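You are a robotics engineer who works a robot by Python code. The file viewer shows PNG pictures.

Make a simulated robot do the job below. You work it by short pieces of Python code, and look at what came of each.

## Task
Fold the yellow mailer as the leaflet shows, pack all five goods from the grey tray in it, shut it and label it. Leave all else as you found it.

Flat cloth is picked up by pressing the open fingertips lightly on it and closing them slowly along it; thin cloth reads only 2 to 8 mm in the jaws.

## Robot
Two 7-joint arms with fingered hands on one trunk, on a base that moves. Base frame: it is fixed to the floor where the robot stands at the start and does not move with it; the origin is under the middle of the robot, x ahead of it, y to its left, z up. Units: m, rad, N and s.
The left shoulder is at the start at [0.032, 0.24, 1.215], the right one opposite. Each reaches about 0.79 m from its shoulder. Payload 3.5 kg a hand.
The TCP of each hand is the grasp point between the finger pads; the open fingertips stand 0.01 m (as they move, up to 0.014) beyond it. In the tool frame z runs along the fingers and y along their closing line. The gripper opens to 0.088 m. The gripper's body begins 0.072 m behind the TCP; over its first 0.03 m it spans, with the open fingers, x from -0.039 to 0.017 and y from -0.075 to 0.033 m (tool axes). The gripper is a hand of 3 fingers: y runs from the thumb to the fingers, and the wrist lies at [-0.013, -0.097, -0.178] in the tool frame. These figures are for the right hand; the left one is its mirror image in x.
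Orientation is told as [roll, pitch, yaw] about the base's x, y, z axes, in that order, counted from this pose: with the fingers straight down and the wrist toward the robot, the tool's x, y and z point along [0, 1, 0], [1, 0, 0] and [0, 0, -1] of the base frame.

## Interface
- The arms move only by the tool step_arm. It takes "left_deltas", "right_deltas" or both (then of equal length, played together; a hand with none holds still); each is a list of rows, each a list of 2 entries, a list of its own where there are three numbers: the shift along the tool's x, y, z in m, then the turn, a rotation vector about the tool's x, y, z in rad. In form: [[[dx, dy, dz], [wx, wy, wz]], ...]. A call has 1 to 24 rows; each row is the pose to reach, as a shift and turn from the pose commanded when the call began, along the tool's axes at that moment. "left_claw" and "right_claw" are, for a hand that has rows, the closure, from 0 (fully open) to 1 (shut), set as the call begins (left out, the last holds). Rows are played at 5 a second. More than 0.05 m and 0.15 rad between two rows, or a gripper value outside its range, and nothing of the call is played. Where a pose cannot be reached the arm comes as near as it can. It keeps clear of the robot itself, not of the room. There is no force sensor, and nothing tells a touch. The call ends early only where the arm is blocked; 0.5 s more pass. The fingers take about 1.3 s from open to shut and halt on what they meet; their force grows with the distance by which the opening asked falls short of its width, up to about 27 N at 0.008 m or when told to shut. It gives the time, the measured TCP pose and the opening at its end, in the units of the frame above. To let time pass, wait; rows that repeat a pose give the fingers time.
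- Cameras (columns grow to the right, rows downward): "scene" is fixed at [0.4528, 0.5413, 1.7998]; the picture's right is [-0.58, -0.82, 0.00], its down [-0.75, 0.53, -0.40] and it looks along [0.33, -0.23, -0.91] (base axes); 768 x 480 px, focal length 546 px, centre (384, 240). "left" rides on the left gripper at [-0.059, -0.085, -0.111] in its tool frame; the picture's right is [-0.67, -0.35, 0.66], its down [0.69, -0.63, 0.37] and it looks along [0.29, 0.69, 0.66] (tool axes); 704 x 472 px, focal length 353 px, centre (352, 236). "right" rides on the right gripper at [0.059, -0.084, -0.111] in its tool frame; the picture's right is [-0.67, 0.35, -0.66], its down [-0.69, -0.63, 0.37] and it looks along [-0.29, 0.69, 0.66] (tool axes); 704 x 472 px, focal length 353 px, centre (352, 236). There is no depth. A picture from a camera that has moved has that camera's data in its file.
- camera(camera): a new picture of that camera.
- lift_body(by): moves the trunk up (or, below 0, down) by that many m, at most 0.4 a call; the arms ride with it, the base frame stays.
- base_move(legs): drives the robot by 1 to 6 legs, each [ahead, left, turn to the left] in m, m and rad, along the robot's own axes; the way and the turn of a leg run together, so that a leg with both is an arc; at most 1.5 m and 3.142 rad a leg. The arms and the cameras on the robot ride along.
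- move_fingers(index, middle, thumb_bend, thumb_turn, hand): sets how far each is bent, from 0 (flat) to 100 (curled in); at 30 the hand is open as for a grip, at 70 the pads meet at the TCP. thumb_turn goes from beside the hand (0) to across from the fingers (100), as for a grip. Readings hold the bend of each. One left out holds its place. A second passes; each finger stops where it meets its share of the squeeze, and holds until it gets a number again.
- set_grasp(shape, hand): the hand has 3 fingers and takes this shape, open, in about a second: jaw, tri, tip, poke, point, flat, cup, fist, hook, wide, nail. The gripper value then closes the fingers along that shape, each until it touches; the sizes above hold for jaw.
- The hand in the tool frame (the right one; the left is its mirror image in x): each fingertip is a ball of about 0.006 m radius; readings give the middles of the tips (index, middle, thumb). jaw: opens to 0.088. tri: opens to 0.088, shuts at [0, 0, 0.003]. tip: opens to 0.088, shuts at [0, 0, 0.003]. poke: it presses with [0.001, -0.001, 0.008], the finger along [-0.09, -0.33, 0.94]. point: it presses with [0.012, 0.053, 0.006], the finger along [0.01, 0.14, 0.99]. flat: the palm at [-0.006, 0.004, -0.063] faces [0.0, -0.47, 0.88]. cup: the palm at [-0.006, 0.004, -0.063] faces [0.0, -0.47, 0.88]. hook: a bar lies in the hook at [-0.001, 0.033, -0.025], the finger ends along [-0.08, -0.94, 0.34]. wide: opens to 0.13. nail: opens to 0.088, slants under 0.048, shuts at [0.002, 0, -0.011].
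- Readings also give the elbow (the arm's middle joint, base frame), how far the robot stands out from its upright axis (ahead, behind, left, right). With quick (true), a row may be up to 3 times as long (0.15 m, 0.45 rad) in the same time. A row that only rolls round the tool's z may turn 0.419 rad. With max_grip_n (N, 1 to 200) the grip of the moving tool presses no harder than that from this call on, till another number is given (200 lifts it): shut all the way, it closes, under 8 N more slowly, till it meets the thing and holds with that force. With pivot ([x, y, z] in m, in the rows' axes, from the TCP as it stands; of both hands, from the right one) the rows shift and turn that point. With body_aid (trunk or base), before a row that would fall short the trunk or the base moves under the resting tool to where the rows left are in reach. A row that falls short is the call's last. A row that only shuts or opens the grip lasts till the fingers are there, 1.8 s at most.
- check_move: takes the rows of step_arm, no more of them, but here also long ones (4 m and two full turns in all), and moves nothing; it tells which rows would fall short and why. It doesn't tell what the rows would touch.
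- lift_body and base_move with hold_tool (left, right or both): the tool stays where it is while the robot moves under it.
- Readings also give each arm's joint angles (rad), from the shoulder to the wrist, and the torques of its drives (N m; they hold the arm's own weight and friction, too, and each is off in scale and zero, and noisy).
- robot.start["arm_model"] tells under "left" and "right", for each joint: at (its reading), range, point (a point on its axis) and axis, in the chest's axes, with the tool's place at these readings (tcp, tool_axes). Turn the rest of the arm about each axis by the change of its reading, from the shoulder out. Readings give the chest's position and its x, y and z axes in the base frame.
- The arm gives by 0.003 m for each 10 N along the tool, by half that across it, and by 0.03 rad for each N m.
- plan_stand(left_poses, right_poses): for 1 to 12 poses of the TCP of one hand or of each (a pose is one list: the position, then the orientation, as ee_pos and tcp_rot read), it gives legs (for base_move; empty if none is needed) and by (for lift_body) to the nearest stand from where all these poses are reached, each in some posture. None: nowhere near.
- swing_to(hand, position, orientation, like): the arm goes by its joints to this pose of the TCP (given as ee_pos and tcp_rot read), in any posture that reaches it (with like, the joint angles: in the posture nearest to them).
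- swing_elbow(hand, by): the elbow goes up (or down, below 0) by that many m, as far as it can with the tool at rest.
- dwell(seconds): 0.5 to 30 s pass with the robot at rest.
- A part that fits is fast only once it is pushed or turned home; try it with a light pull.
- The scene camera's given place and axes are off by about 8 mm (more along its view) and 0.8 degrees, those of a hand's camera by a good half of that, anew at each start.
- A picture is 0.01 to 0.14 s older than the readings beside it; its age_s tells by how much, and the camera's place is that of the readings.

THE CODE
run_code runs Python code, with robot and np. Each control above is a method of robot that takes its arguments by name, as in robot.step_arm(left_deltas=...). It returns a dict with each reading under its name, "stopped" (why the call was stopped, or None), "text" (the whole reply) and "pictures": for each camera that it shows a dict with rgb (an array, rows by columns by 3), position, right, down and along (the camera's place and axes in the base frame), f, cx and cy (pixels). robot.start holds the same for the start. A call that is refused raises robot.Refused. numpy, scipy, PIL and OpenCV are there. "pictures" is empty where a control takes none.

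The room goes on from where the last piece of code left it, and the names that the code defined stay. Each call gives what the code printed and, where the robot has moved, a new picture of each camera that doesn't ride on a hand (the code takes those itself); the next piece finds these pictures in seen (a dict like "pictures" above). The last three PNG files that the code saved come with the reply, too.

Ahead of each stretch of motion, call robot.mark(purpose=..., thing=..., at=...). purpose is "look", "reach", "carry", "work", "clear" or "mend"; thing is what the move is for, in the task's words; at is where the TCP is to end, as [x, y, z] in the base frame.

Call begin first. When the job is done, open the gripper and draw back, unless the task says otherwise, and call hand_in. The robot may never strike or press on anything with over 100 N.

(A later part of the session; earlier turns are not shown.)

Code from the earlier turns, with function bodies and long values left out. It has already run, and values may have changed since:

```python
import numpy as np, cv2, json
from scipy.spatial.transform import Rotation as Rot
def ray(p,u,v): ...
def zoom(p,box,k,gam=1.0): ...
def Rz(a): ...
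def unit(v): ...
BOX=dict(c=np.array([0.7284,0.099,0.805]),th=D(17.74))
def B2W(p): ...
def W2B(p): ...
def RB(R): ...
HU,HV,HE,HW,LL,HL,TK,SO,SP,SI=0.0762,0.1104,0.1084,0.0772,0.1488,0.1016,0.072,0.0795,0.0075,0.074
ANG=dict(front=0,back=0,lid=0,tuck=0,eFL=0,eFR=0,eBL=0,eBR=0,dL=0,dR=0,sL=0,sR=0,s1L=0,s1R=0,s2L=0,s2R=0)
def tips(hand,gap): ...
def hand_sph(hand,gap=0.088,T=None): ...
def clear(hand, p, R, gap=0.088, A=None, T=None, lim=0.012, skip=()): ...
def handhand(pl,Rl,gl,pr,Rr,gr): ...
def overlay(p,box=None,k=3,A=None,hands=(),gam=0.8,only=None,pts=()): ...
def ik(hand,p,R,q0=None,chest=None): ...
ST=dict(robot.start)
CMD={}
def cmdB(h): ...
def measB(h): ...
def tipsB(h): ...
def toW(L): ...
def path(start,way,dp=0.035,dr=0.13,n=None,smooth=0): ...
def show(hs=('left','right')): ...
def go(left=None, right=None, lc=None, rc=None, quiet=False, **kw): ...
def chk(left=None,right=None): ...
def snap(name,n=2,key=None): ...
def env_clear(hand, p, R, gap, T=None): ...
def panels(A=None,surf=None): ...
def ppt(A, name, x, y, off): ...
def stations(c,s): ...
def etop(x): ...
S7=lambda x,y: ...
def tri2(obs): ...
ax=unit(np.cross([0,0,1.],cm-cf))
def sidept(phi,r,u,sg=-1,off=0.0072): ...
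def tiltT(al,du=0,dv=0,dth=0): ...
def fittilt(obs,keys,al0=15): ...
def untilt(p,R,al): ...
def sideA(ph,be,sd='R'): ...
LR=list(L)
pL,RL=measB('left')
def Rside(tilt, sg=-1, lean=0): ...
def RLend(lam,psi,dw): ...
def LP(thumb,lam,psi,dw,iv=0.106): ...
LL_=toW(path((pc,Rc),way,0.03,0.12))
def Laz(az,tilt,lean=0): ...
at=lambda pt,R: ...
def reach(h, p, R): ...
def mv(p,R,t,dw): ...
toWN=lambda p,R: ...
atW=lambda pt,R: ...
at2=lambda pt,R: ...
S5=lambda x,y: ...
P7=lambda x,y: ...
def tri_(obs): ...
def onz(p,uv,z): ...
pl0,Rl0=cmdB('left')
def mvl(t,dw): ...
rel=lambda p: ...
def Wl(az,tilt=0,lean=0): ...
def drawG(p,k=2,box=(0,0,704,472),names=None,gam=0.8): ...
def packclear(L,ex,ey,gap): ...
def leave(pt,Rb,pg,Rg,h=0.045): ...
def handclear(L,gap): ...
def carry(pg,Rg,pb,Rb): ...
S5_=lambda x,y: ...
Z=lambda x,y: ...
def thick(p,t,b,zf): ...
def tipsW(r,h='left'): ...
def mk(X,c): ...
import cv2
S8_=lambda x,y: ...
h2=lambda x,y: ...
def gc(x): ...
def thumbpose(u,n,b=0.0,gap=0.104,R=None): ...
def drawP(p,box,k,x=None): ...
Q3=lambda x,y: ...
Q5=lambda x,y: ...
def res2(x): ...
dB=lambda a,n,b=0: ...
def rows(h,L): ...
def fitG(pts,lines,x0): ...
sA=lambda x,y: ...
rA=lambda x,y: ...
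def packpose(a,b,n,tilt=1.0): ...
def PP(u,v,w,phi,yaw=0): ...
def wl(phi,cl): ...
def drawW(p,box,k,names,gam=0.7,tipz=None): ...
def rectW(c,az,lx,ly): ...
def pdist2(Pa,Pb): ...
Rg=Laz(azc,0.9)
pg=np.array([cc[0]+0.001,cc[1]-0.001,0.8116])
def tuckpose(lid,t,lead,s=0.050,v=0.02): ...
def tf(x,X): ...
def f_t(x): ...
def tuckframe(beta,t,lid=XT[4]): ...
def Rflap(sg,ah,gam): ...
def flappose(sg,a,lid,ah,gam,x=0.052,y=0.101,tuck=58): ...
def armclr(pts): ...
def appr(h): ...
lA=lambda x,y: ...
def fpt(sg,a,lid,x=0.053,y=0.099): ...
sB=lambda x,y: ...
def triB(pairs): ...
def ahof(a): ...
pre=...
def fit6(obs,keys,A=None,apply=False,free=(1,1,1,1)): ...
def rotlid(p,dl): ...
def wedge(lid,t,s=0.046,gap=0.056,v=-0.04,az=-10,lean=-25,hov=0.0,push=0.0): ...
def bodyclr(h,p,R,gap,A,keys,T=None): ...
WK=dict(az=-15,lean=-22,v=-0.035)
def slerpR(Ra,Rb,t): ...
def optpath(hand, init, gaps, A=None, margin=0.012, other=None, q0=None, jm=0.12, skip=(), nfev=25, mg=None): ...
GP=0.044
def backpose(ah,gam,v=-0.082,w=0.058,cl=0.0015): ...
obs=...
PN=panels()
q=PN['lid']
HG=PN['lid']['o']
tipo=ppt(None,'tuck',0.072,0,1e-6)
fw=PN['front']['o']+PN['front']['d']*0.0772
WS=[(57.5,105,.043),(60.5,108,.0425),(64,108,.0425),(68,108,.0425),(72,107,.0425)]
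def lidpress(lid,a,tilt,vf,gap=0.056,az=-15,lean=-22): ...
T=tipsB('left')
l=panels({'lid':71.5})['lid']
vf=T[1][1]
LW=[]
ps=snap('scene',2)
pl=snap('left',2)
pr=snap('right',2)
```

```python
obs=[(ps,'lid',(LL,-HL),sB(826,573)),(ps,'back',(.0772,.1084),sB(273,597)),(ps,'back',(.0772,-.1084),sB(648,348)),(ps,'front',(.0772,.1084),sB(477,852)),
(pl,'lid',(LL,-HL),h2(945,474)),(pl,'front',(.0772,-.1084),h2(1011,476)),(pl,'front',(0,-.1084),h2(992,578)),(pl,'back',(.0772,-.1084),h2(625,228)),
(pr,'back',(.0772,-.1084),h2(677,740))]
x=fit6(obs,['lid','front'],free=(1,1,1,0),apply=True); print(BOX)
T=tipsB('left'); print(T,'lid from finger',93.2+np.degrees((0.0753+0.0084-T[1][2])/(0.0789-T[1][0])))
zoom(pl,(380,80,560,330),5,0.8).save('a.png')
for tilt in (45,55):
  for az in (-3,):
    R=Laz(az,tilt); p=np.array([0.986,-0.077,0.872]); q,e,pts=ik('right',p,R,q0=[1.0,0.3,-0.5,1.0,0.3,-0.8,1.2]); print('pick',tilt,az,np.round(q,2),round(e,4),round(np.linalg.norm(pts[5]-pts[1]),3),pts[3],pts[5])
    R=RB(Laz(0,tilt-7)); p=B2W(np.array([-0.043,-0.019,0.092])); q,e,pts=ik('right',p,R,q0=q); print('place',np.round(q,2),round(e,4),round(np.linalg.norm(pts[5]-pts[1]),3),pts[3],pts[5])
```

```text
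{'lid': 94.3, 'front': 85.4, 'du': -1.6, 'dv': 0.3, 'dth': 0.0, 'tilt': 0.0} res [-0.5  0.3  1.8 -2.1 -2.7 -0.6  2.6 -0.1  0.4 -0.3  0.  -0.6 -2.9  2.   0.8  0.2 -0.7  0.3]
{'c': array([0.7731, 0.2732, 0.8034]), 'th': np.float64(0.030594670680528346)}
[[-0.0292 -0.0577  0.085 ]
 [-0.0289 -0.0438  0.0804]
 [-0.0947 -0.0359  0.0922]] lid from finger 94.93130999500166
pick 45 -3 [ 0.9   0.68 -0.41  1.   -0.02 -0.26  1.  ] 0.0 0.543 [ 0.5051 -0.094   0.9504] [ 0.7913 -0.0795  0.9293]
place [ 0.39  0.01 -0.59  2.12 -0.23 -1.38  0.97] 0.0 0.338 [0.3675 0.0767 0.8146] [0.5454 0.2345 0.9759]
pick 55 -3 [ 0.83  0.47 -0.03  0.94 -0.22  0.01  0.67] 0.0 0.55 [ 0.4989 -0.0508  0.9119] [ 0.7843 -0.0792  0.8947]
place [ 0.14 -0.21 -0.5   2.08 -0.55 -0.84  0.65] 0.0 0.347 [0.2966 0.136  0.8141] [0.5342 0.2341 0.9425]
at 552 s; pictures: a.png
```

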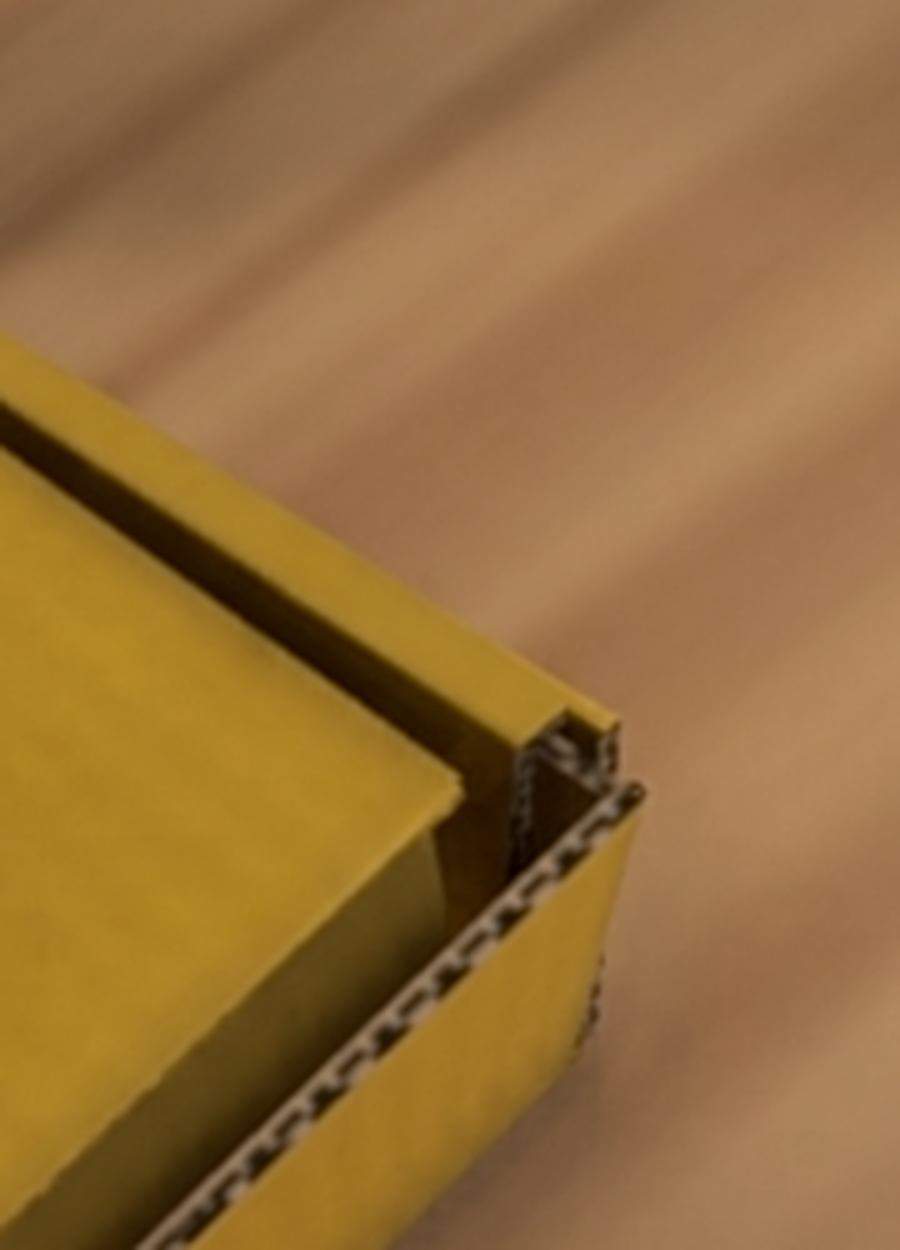

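```python
p0,R0=cmdB('left')
robot.mark(purpose='clear',thing='lid of the yellow mailer',at=B2W(p0+[0,0,0.02]).tolist())
go(toW([(p0+[0,0,0.008],R0),(p0+[0,0,0.020],R0)]))
ps=snap('scene',2); pl=snap('left',2); pr=snap('right',2)
overlay(pl,None,2,only=['lid','front']).save('b.png'); overlay(pr,None,2,only=['lid','back','sR']).save('c.png')
```

```text
t 552.6 ["left joints allow a turn about the tool's z of: [2.618, -0.698]"]
left B [-0.0601 -0.0436  0.1098] err mm [ 0.4 -0.5 -0.1] deg [ 0.2 -0.2  0. ] gap 0.0558 bend [45.0, 44.0, 44.0, 100.0] q [ 0.98  0.21 -0.52  1.86  1.27 -2.1   1.72]
at 553 s; pictures: scene, b.png, c.png
```

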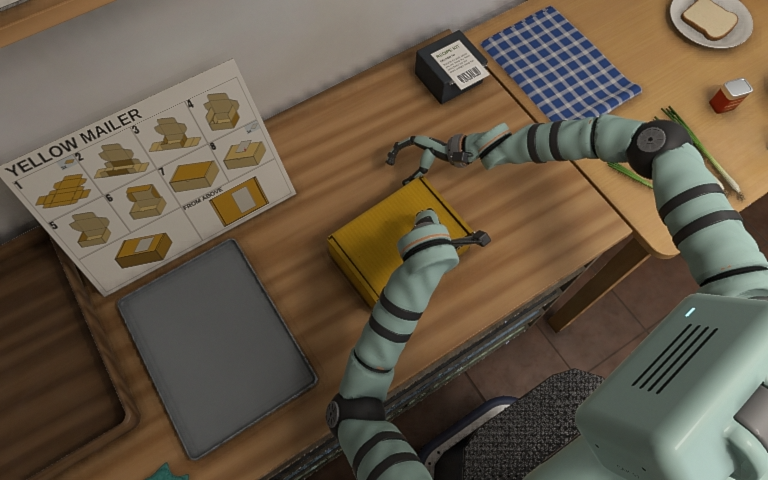

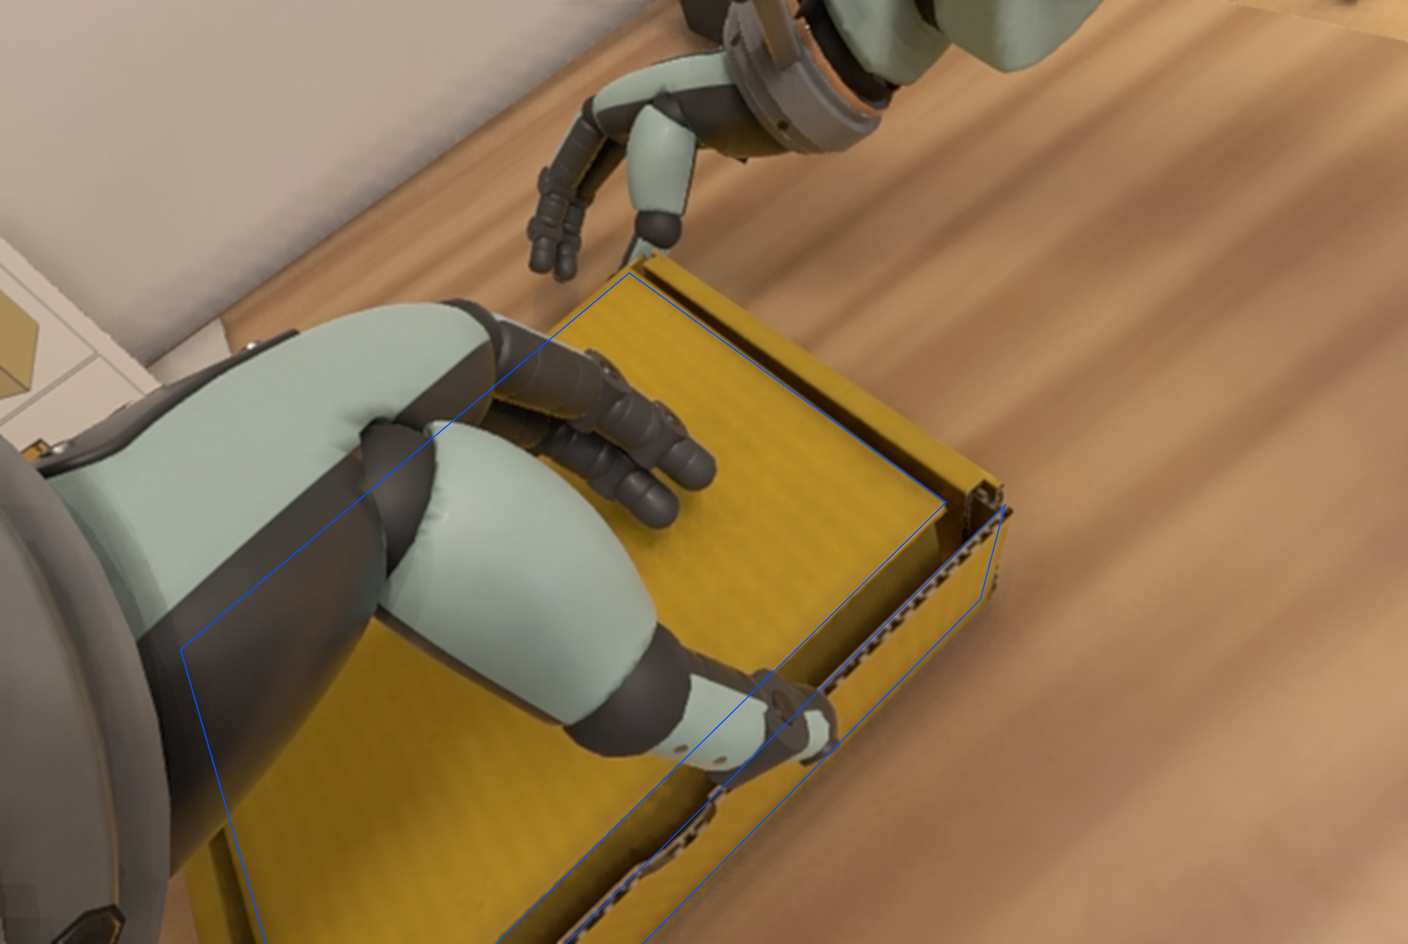

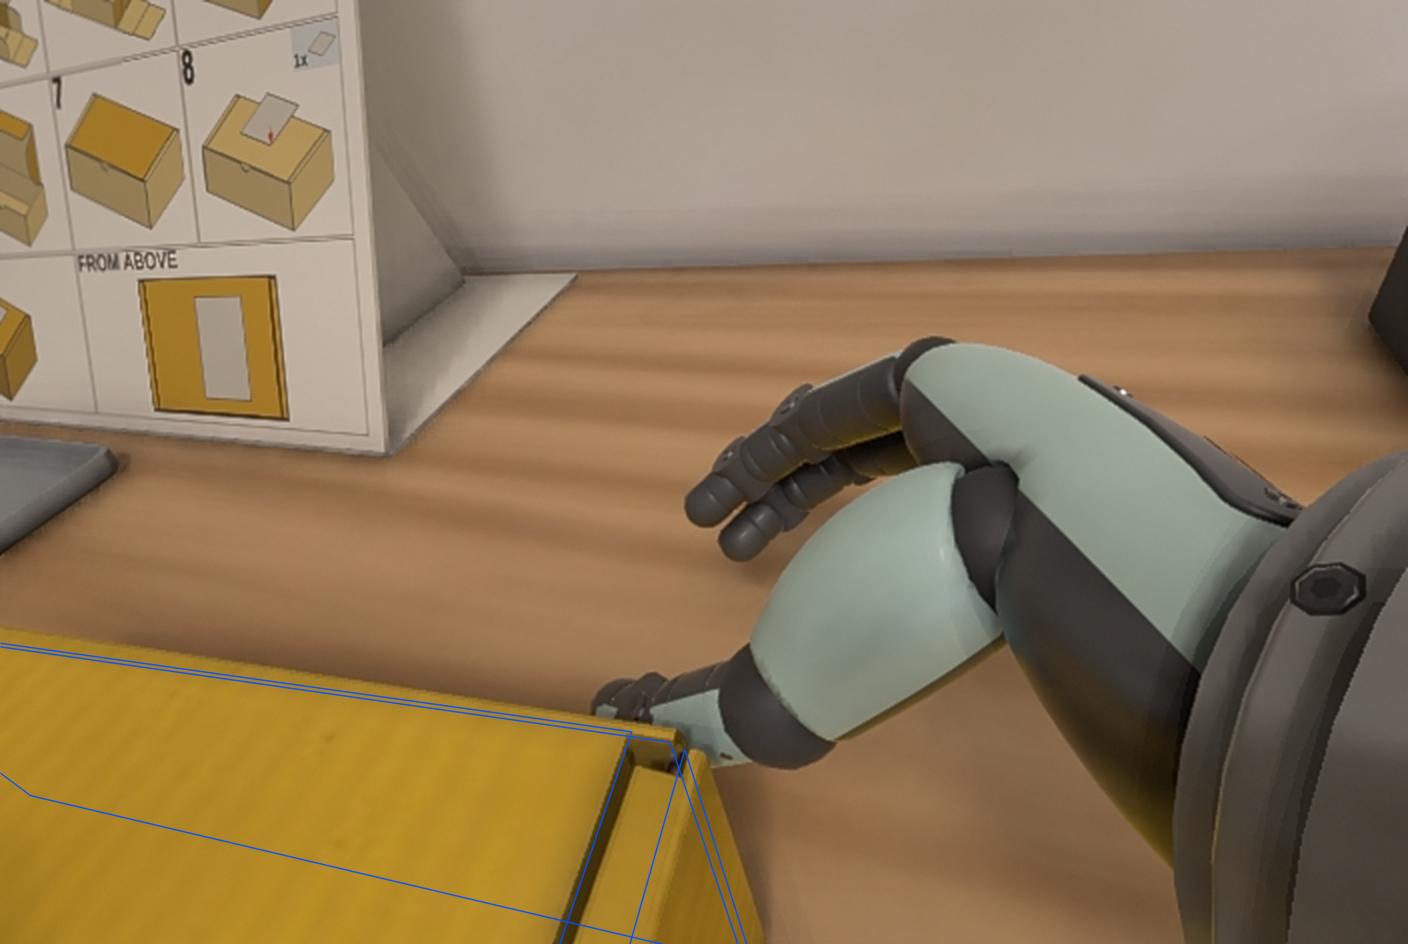

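```python
pr=snap('right',5); ps=snap('scene',4)
zoom(pr,(55,125,160,220),9).save('a.png'); zoom(ps,(405,20,505,110),9).save('b.png')
```

```text
at 553 s; pictures: a.png, b.png
```

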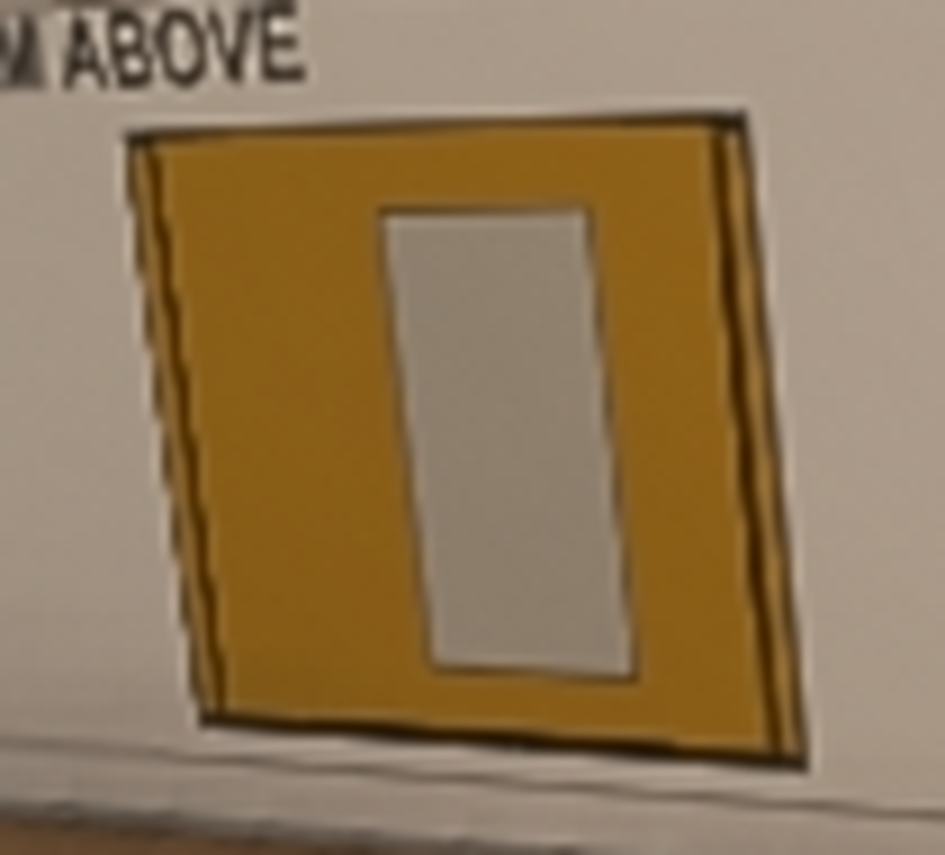

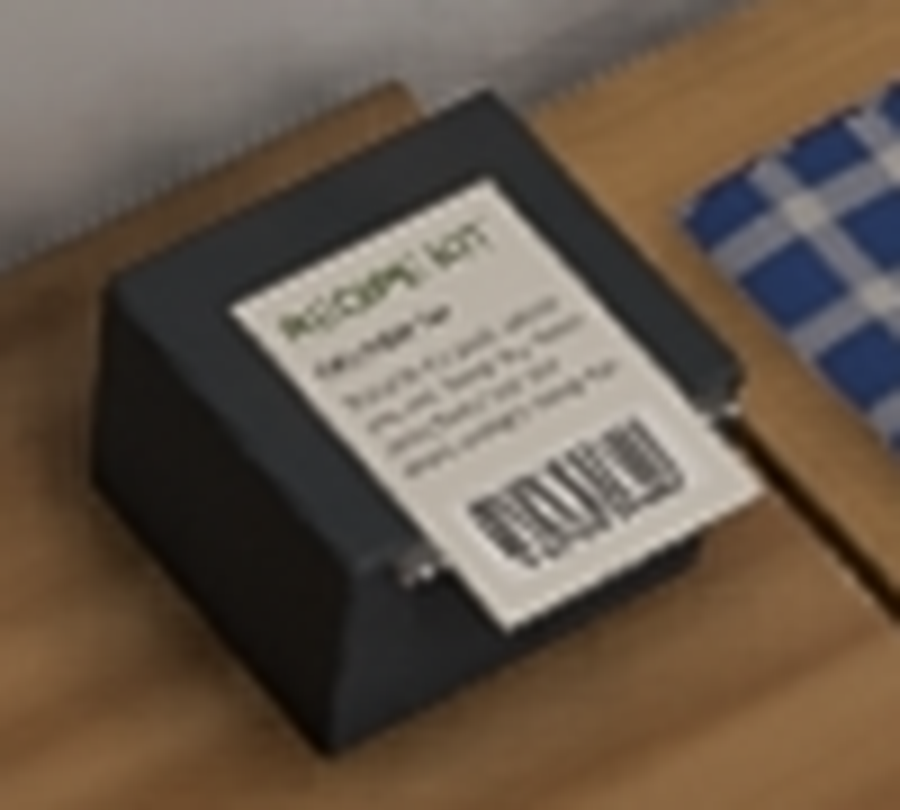

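```python
H=cv2.getPerspectiveTransform(np.float32([[128,133],[746,114],[806,770],[202,722]]),np.float32([[.0775,.1125],[.0775,-.1125],[-.0775,-.1125],[-.0775,.1125]]))
print(cv2.perspectiveTransform(np.float32([[[379,208],[588,205],[637,681],[432,666]]]),H)[0])
sc=lambda x,y:(405+x/9,20+y/9)
LC=np.array([onz(ps,*sc(*uv),0.8725) for uv in [(508,634),(768,489),(487,177),(228,310)]]); print(LC,np.linalg.norm(LC-np.roll(LC,1,0),axis=1))
print('bar',onz(ps,*sc(405,578),0.868),onz(ps,*sc(738,408),0.868))
fe=(LC[0]+LC[1])/2; ax=unit((LC[2]+LC[3])/2-fe); laz=np.degrees(np.arctan2(ax[1],ax[0])); print(fe,laz)
Rg=Laz(laz,60); pg=fe+ax*0.011; pre=pg-ax*0.05+[0,0,0.002]
p0,R0=cmdB('right'); pe,Re=W2B(pre),Rz(-BOX['th'])@Rg
print(np.degrees(Rot.from_matrix(R0.T@Re).magnitude()),p0,pe)
LR=path((p0,R0),[(p0+[0.008,-0.03,0.014],slerpR(R0,Re,0.06)),(p0+[0.012,-0.10,0.035],slerpR(R0,Re,0.35)),(pe+[-0.012,0.06,0.012],slerpR(R0,Re,0.8)),(pe,Re)],dp=0.035,dr=0.12,smooth=1)
q=ST['right_joint angles']
for p,R in LR:
    q,e,pts=ik('right',B2W(p),RB(R),q0=q); print(B2W(p),clear('right',p,R,0.035),env_clear('right',B2W(p),RB(R),0.035),np.round(q,2),round(e,4),round(np.linalg.norm(pts[5]-pts[1]),3))
# left hover
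RL=Laz(-65,8,-8); pL=np.array([0.04,0.045,0.135]); pl0,Rl0=cmdB('left')
LL_=path((pl0,Rl0),[(pl0+[0.03,0.03,0.02],slerpR(Rl0,RL,0.3)),(pL,RL)],n=len(LR),smooth=1)
for p in (pL,np.array([0.045,-0.019,0.085]),np.array([-0.04,-0.019,0.085])):
    q,e,pts=ik('left',B2W(p),RB(RL)); print('left',np.round(q,2),round(e,4),round(np.linalg.norm(pts[5]-pts[1]),3),handhand(p,RL,0.004,np.array([-0.045,-0.019,0.092]),Laz(0,60),0.002))
print(chk(toW(LL_),toW(LR)))
```

```text
[[ 0.0573  0.0185]
 [ 0.0573 -0.0566]
 [-0.0584 -0.057 ]
 [-0.058   0.0179]]
Traceback (most recent call last):
  File "code279", line 4, in <module>
    LC=np.array([onz(ps,*sc(*uv),0.8725) for uv in [(508,634),(768,489),(487,177),(228,310)]]); print(LC,np.linalg.norm(LC-np.roll(LC,1,0),axis=1))
                 ~~~^^^^^^^^^^^^^^^^^^^^
TypeError: onz() takes 3 positional arguments but 4 were given
at 553 s; pictures: none, as the robot has not moved
```

```python
def atz(p,uv,z):
    o,d=ray(p,*uv); return o+d*(z-o[2])/d[2]
LC=np.array([atz(ps,sc(*uv),0.8725) for uv in [(508,634),(768,489),(487,177),(228,310)]]); print(LC,np.linalg.norm(LC-np.roll(LC,1,0),axis=1))
print('bar',atz(ps,sc(405,578),0.868),atz(ps,sc(738,408),0.868))
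fe=(LC[0]+LC[1])/2; ax=unit((LC[2]+LC[3])/2-fe); laz=np.degrees(np.arctan2(ax[1],ax[0])); print(fe,laz)
Rg=Laz(laz,60); pg=fe+ax*0.011; pre=pg-ax*0.05+[0,0,0.002]
p0,R0=cmdB('right'); pe,Re=W2B(pre),Rz(-BOX['th'])@Rg
print(np.degrees(Rot.from_matrix(R0.T@Re).magnitude()),p0,pe)
LR=path((p0,R0),[(p0+[0.008,-0.03,0.014],slerpR(R0,Re,0.06)),(p0+[0.012,-0.10,0.035],slerpR(R0,Re,0.35)),(pe+[-0.012,0.06,0.012],slerpR(R0,Re,0.8)),(pe,Re)],dp=0.035,dr=0.12,smooth=1)
q=ST['right_joint angles']
for p,R in LR:
    q,e,pts=ik('right',B2W(p),RB(R),q0=q); print(B2W(p),clear('right',p,R,0.035),env_clear('right',B2W(p),RB(R),0.035),np.round(q,2),round(e,4),round(np.linalg.norm(pts[5]-pts[1]),3))
RL=Laz(-65,8,-8); pL=np.array([0.04,0.045,0.135]); pl0,Rl0=cmdB('left')
LL_=path((pl0,Rl0),[(pl0+[0.03,0.03,0.02],slerpR(Rl0,RL,0.3)),(pL,RL)],n=len(LR),smooth=1)
for p in (pL,np.array([0.045,-0.019,0.085]),np.array([-0.04,-0.019,0.085])):
    q,e,pts=ik('left',B2W(p),RB(RL)); print('left',np.round(q,2),round(e,4),round(np.linalg.norm(pts[5]-pts[1]),3),handhand(p,RL,0.004,np.array([-0.045,-0.019,0.092]),Laz(0,60),0.002))
print(chk(toW(LL_),toW(LR)))
```

```text
[[ 0.9759 -0.0359  0.8725]
 [ 0.9733 -0.1143  0.8725]
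 [ 1.0895 -0.121   0.8725]
 [ 1.0932 -0.0424  0.8725]] [0.1175 0.0785 0.1164 0.0787]
bar [ 1.0058 -0.0291  0.868 ] [ 0.9993 -0.1277  0.868 ]
[ 0.9746 -0.0751  0.8725] -3.21598030482992
79.21418044112639 [ 0.126  -0.0913  0.0491] [ 0.1518 -0.3509  0.0711]
[0.909  0.1582 0.8646] {} {} [ 1.59  0.86 -1.86  1.22  0.98  0.18  1.79] 0.0 0.515
[0.9126 0.1353 0.8728] {} {} [ 1.45  0.94 -1.6   1.29  0.89 -0.02  1.72] 0.0 0.504
[0.9144 0.1147 0.879 ] {} {} [ 1.31  0.98 -1.36  1.36  0.74 -0.18  1.73] 0.0 0.494
[0.9161 0.0944 0.8842] {} {} [ 1.21  1.   -1.2   1.41  0.58 -0.29  1.76] 0.0 0.485
[0.9174 0.0748 0.8868] {} {} [ 1.11  1.   -1.06  1.45  0.43 -0.37  1.78] 0.0 0.479
[0.9184 0.0557 0.8872] {} {} [ 1.02  0.99 -0.95  1.47  0.27 -0.43  1.79] 0.0 0.474
[0.9193 0.0369 0.887 ] {} {} [ 0.94  0.97 -0.86  1.49  0.11 -0.47  1.81] 0.0 0.471
[0.9203 0.018  0.8868] {} {} [ 0.86  0.94 -0.77  1.49 -0.05 -0.49  1.82] 0.0 0.471
[ 0.9216 -0.0015  0.8862] {} {} [ 0.8   0.9  -0.68  1.47 -0.24 -0.5   1.83] 0.0 0.474
[ 0.9246 -0.0231  0.8839] {} {} [ 0.74  0.85 -0.59  1.43 -0.46 -0.47  1.86] 0.0 0.481
[ 0.9297 -0.0475  0.8796] {} {} [ 0.69  0.77 -0.48  1.35 -0.78 -0.4   1.95] 0.0 0.494
[ 0.9356 -0.0729  0.8745] {} {} [ 0.7   0.76 -0.49  1.24 -1.18 -0.43  2.29] 0.0 0.511
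left [ 1.05  0.27 -0.11  1.46  1.61 -1.94  0.25] 0.0 0.476 ('idxT', 'idxT', 87)
left [ 1.07  0.2  -0.26  1.3   1.44 -1.65  0.11] 0.0 0.503 ('thu', 'idxT', 63)
left [ 0.88  0.23 -0.35  1.72  1.43 -1.77  0.39] 0.0 0.427 ('idx', 'midT', -9)
every row is in reach
left fingertips at the last pose, as now bent (base frame): [[0.822, 0.288, 0.941], [0.835, 0.293, 0.938], [0.796, 0.351, 0.93]]
right fingertips at the last pose, as now bent (base frame): [[0.952, -0.069, 0.898], [0.952, -0.083, 0.898], [0.922, -0.072, 0.848]]
at 553 s; pictures: scene
```

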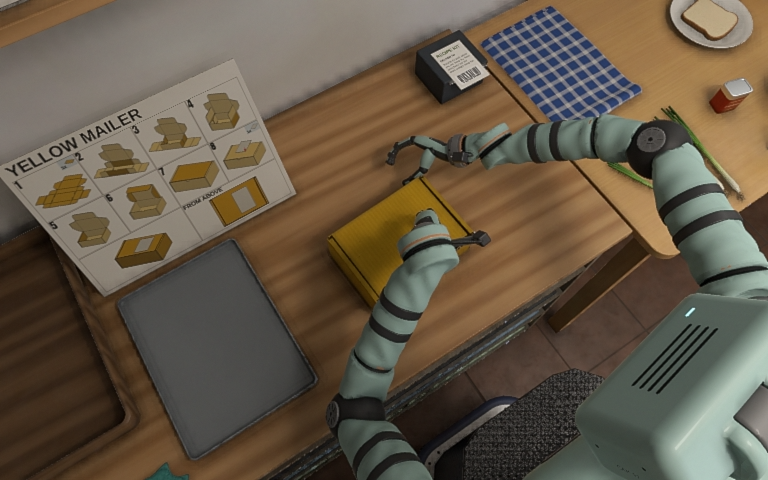

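```python
robot.mark(purpose='reach',thing='label on the dispenser',at=pg.tolist())
go(toW(LL_),toW(LR),lc=1-0.004/0.13,rc=1-0.032/0.088); print(ST['right_elbow'],ST['left_elbow'])
ps=snap('scene',3); pl=snap('left',2); pr=snap('right',3)
overlay(pl,None,2,only=['lid','front']).save('b.png'); overlay(pr,None,2,only=[],pts=list(LC)+[pg]).save('c.png')
```

```text
t 556.2 ["left joints allow a turn about the tool's z of: [1.222, -1.92]", "right joints allow a turn about the tool's z of: [3.84, -4.887]"]
left B [0.0404 0.0463 0.1357] err mm [0.3 1.3 0.7] deg [-0.2  0.3 -0.1] gap 0.0039 bend [68.0, 68.0, 68.0, 100.0] q [ 1.07  0.38 -0.23  1.46  1.66 -1.82  0.25]
right B [ 0.1519 -0.3489  0.0721] err mm [-0.  2.  1.] deg [ 0.2  0.1 -0.1] gap 0.0328 bend [56.0, 56.0, 54.0, 100.0] q [ 0.62  0.44  0.01  1.25 -1.1  -0.05  1.54]
[0.4421, -0.0541, 0.8738] [0.5737, 0.572, 0.9542]
at 556 s; pictures: scene, b.png, c.png
```

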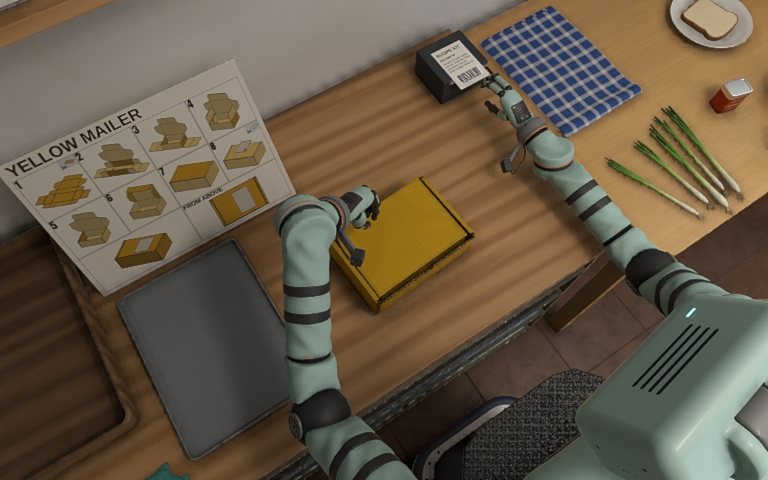

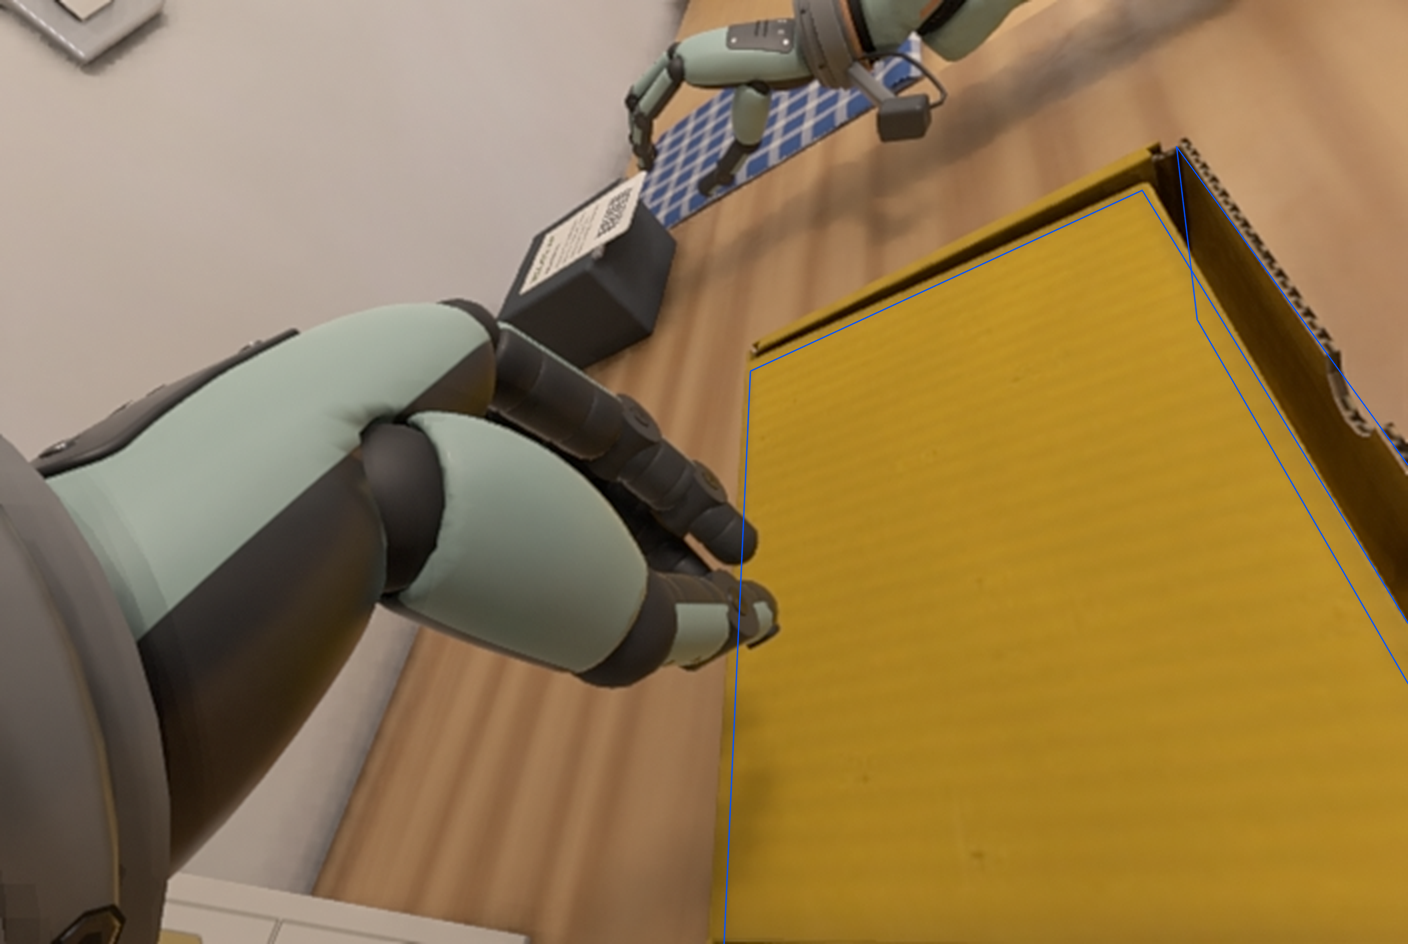

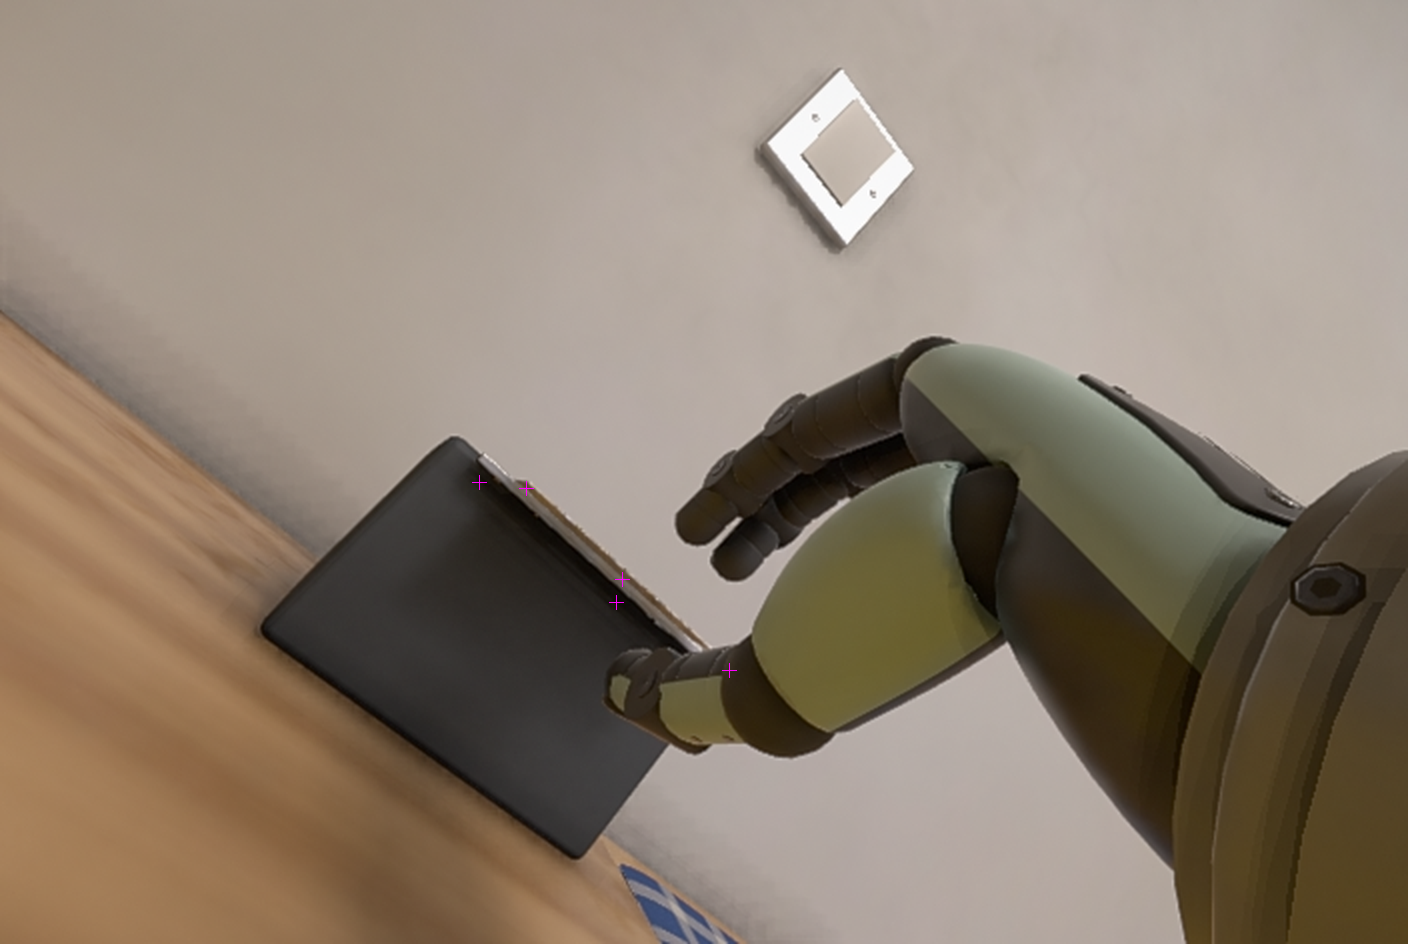

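```python
zoom(pr,(220,205,370,340),7,0.8).save('a.png'); zoom(pl,(240,70,380,170),7).save('b.png')
print(B2W(triB([(ps,sc(508,634)),(pr,h2(526,481))])))
print(chk(right=[(pg,Rg)]))
n,P,r=hand_sph('right',0.032); X=pg+P@Rg.T; print([(str(a),np.round(b,4)) for a,b in zip(n,X) if a.endswith('T')],env_clear('right',pg,Rg,0.032),env_clear('right',pg,Rg,0.0), (X[:,2]-r).min())
```

```text
[ 0.975  -0.0344  0.8739]
every row is in reach
right fingertips at the last pose, as now bent (base frame): [[0.999, -0.071, 0.89], [0.998, -0.085, 0.89], [0.976, -0.075, 0.852]]
[('idxT', array([ 0.9994, -0.0715,  0.8901])), ('midT', array([ 0.9986, -0.086 ,  0.8901])), ('thuT', array([ 0.9763, -0.0752,  0.8524]))] {} {'disp': ('idxT', 12)} 0.8284431895509531
at 556 s; pictures: scene, a.png, b.png
```

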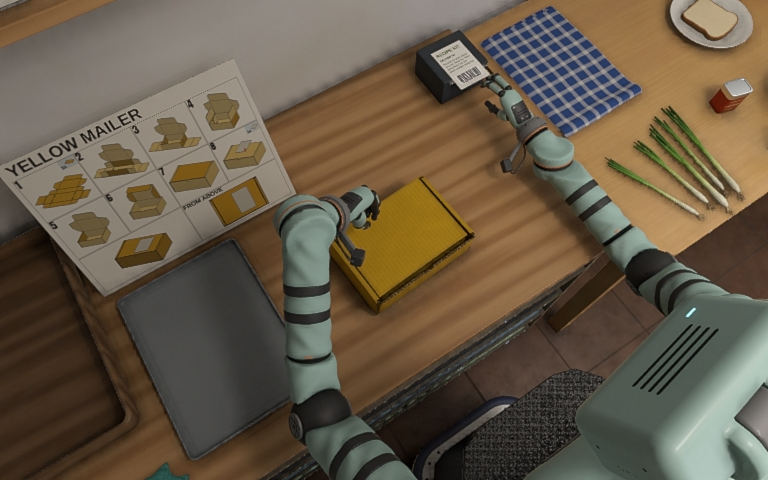

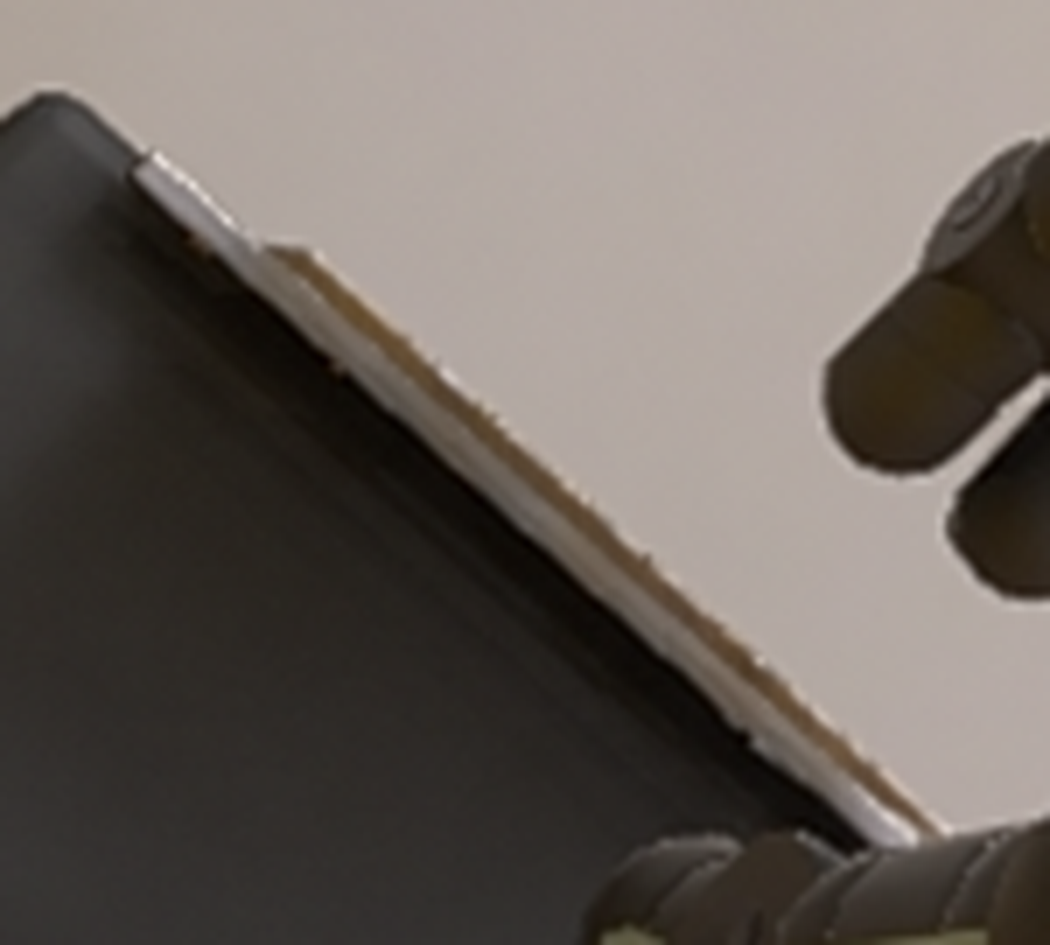

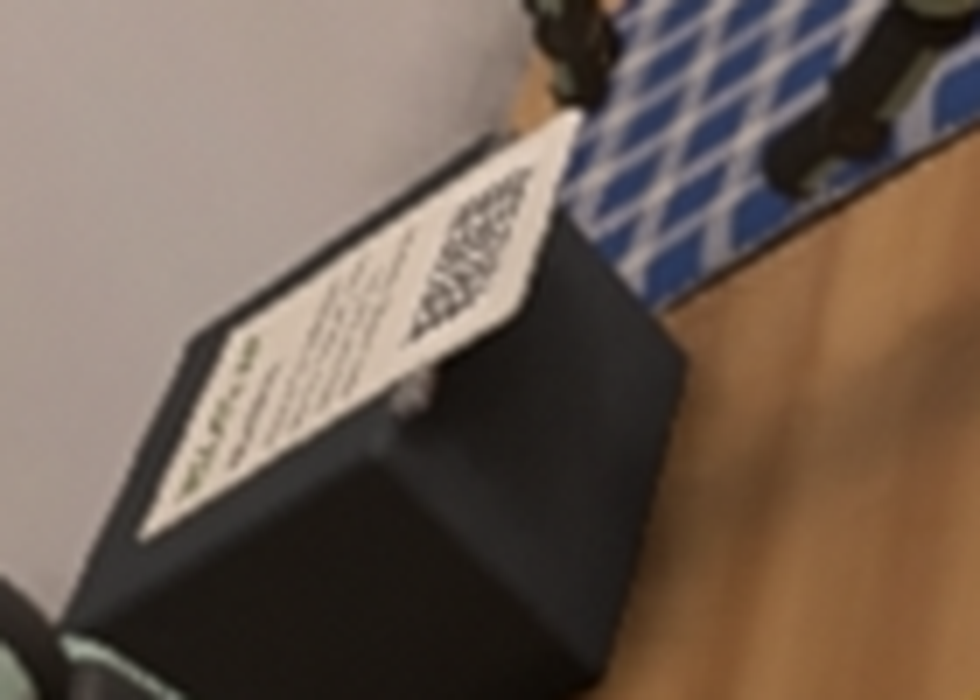

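```python
pg=fe+ax*0.0105+[0,0,0.0035]
go(right=path(CMD['right'],[(pg,Rg)],n=3))
go(right=[CMD['right']],rc=1,max_grip_n=7); print(ST['right_fingertips'],ST['right_elbow'])
ps=snap('scene',3); pl=snap('left',3); pr=snap('right',3)
zoom(ps,(405,20,525,120),8).save('a.png'); zoom(pl,(240,40,400,170),7).save('b.png'); zoom(pr,(180,160,520,420),4,0.7).save('c.png')
```

```text
t 558.0 ["right joints allow a turn about the tool's z of: [0.698, -1.571]"]
right B [ 0.2014 -0.3561  0.0753] err mm [ 0.2 -0.9  2.7] deg [ 0.2  0.1 -0.1] gap 0.0328 bend [56.0, 56.0, 54.0, 100.0] q [ 0.84  0.28  0.34  0.94 -1.22  0.22  1.19]
t 560.1 ["right joints allow a turn about the tool's z of: [0.698, -1.571]"]
right B [ 0.2004 -0.355   0.076 ] err mm [-0.8  0.2  3.4] deg [ 0.2 -0.2  0. ] gap 0.0019 bend [71.0, 70.0, 68.0, 100.0] q [ 0.84  0.27  0.34  0.94 -1.22  0.23  1.19]
[[0.0051, 0.0049, 0.0033], [-0.0101, 0.0054, 0.0033], [0.0004, -0.0071, 0.0022]] [0.5012, -0.0067, 0.9006]
at 560 s; pictures: scene, a.png, b.png, c.png
```

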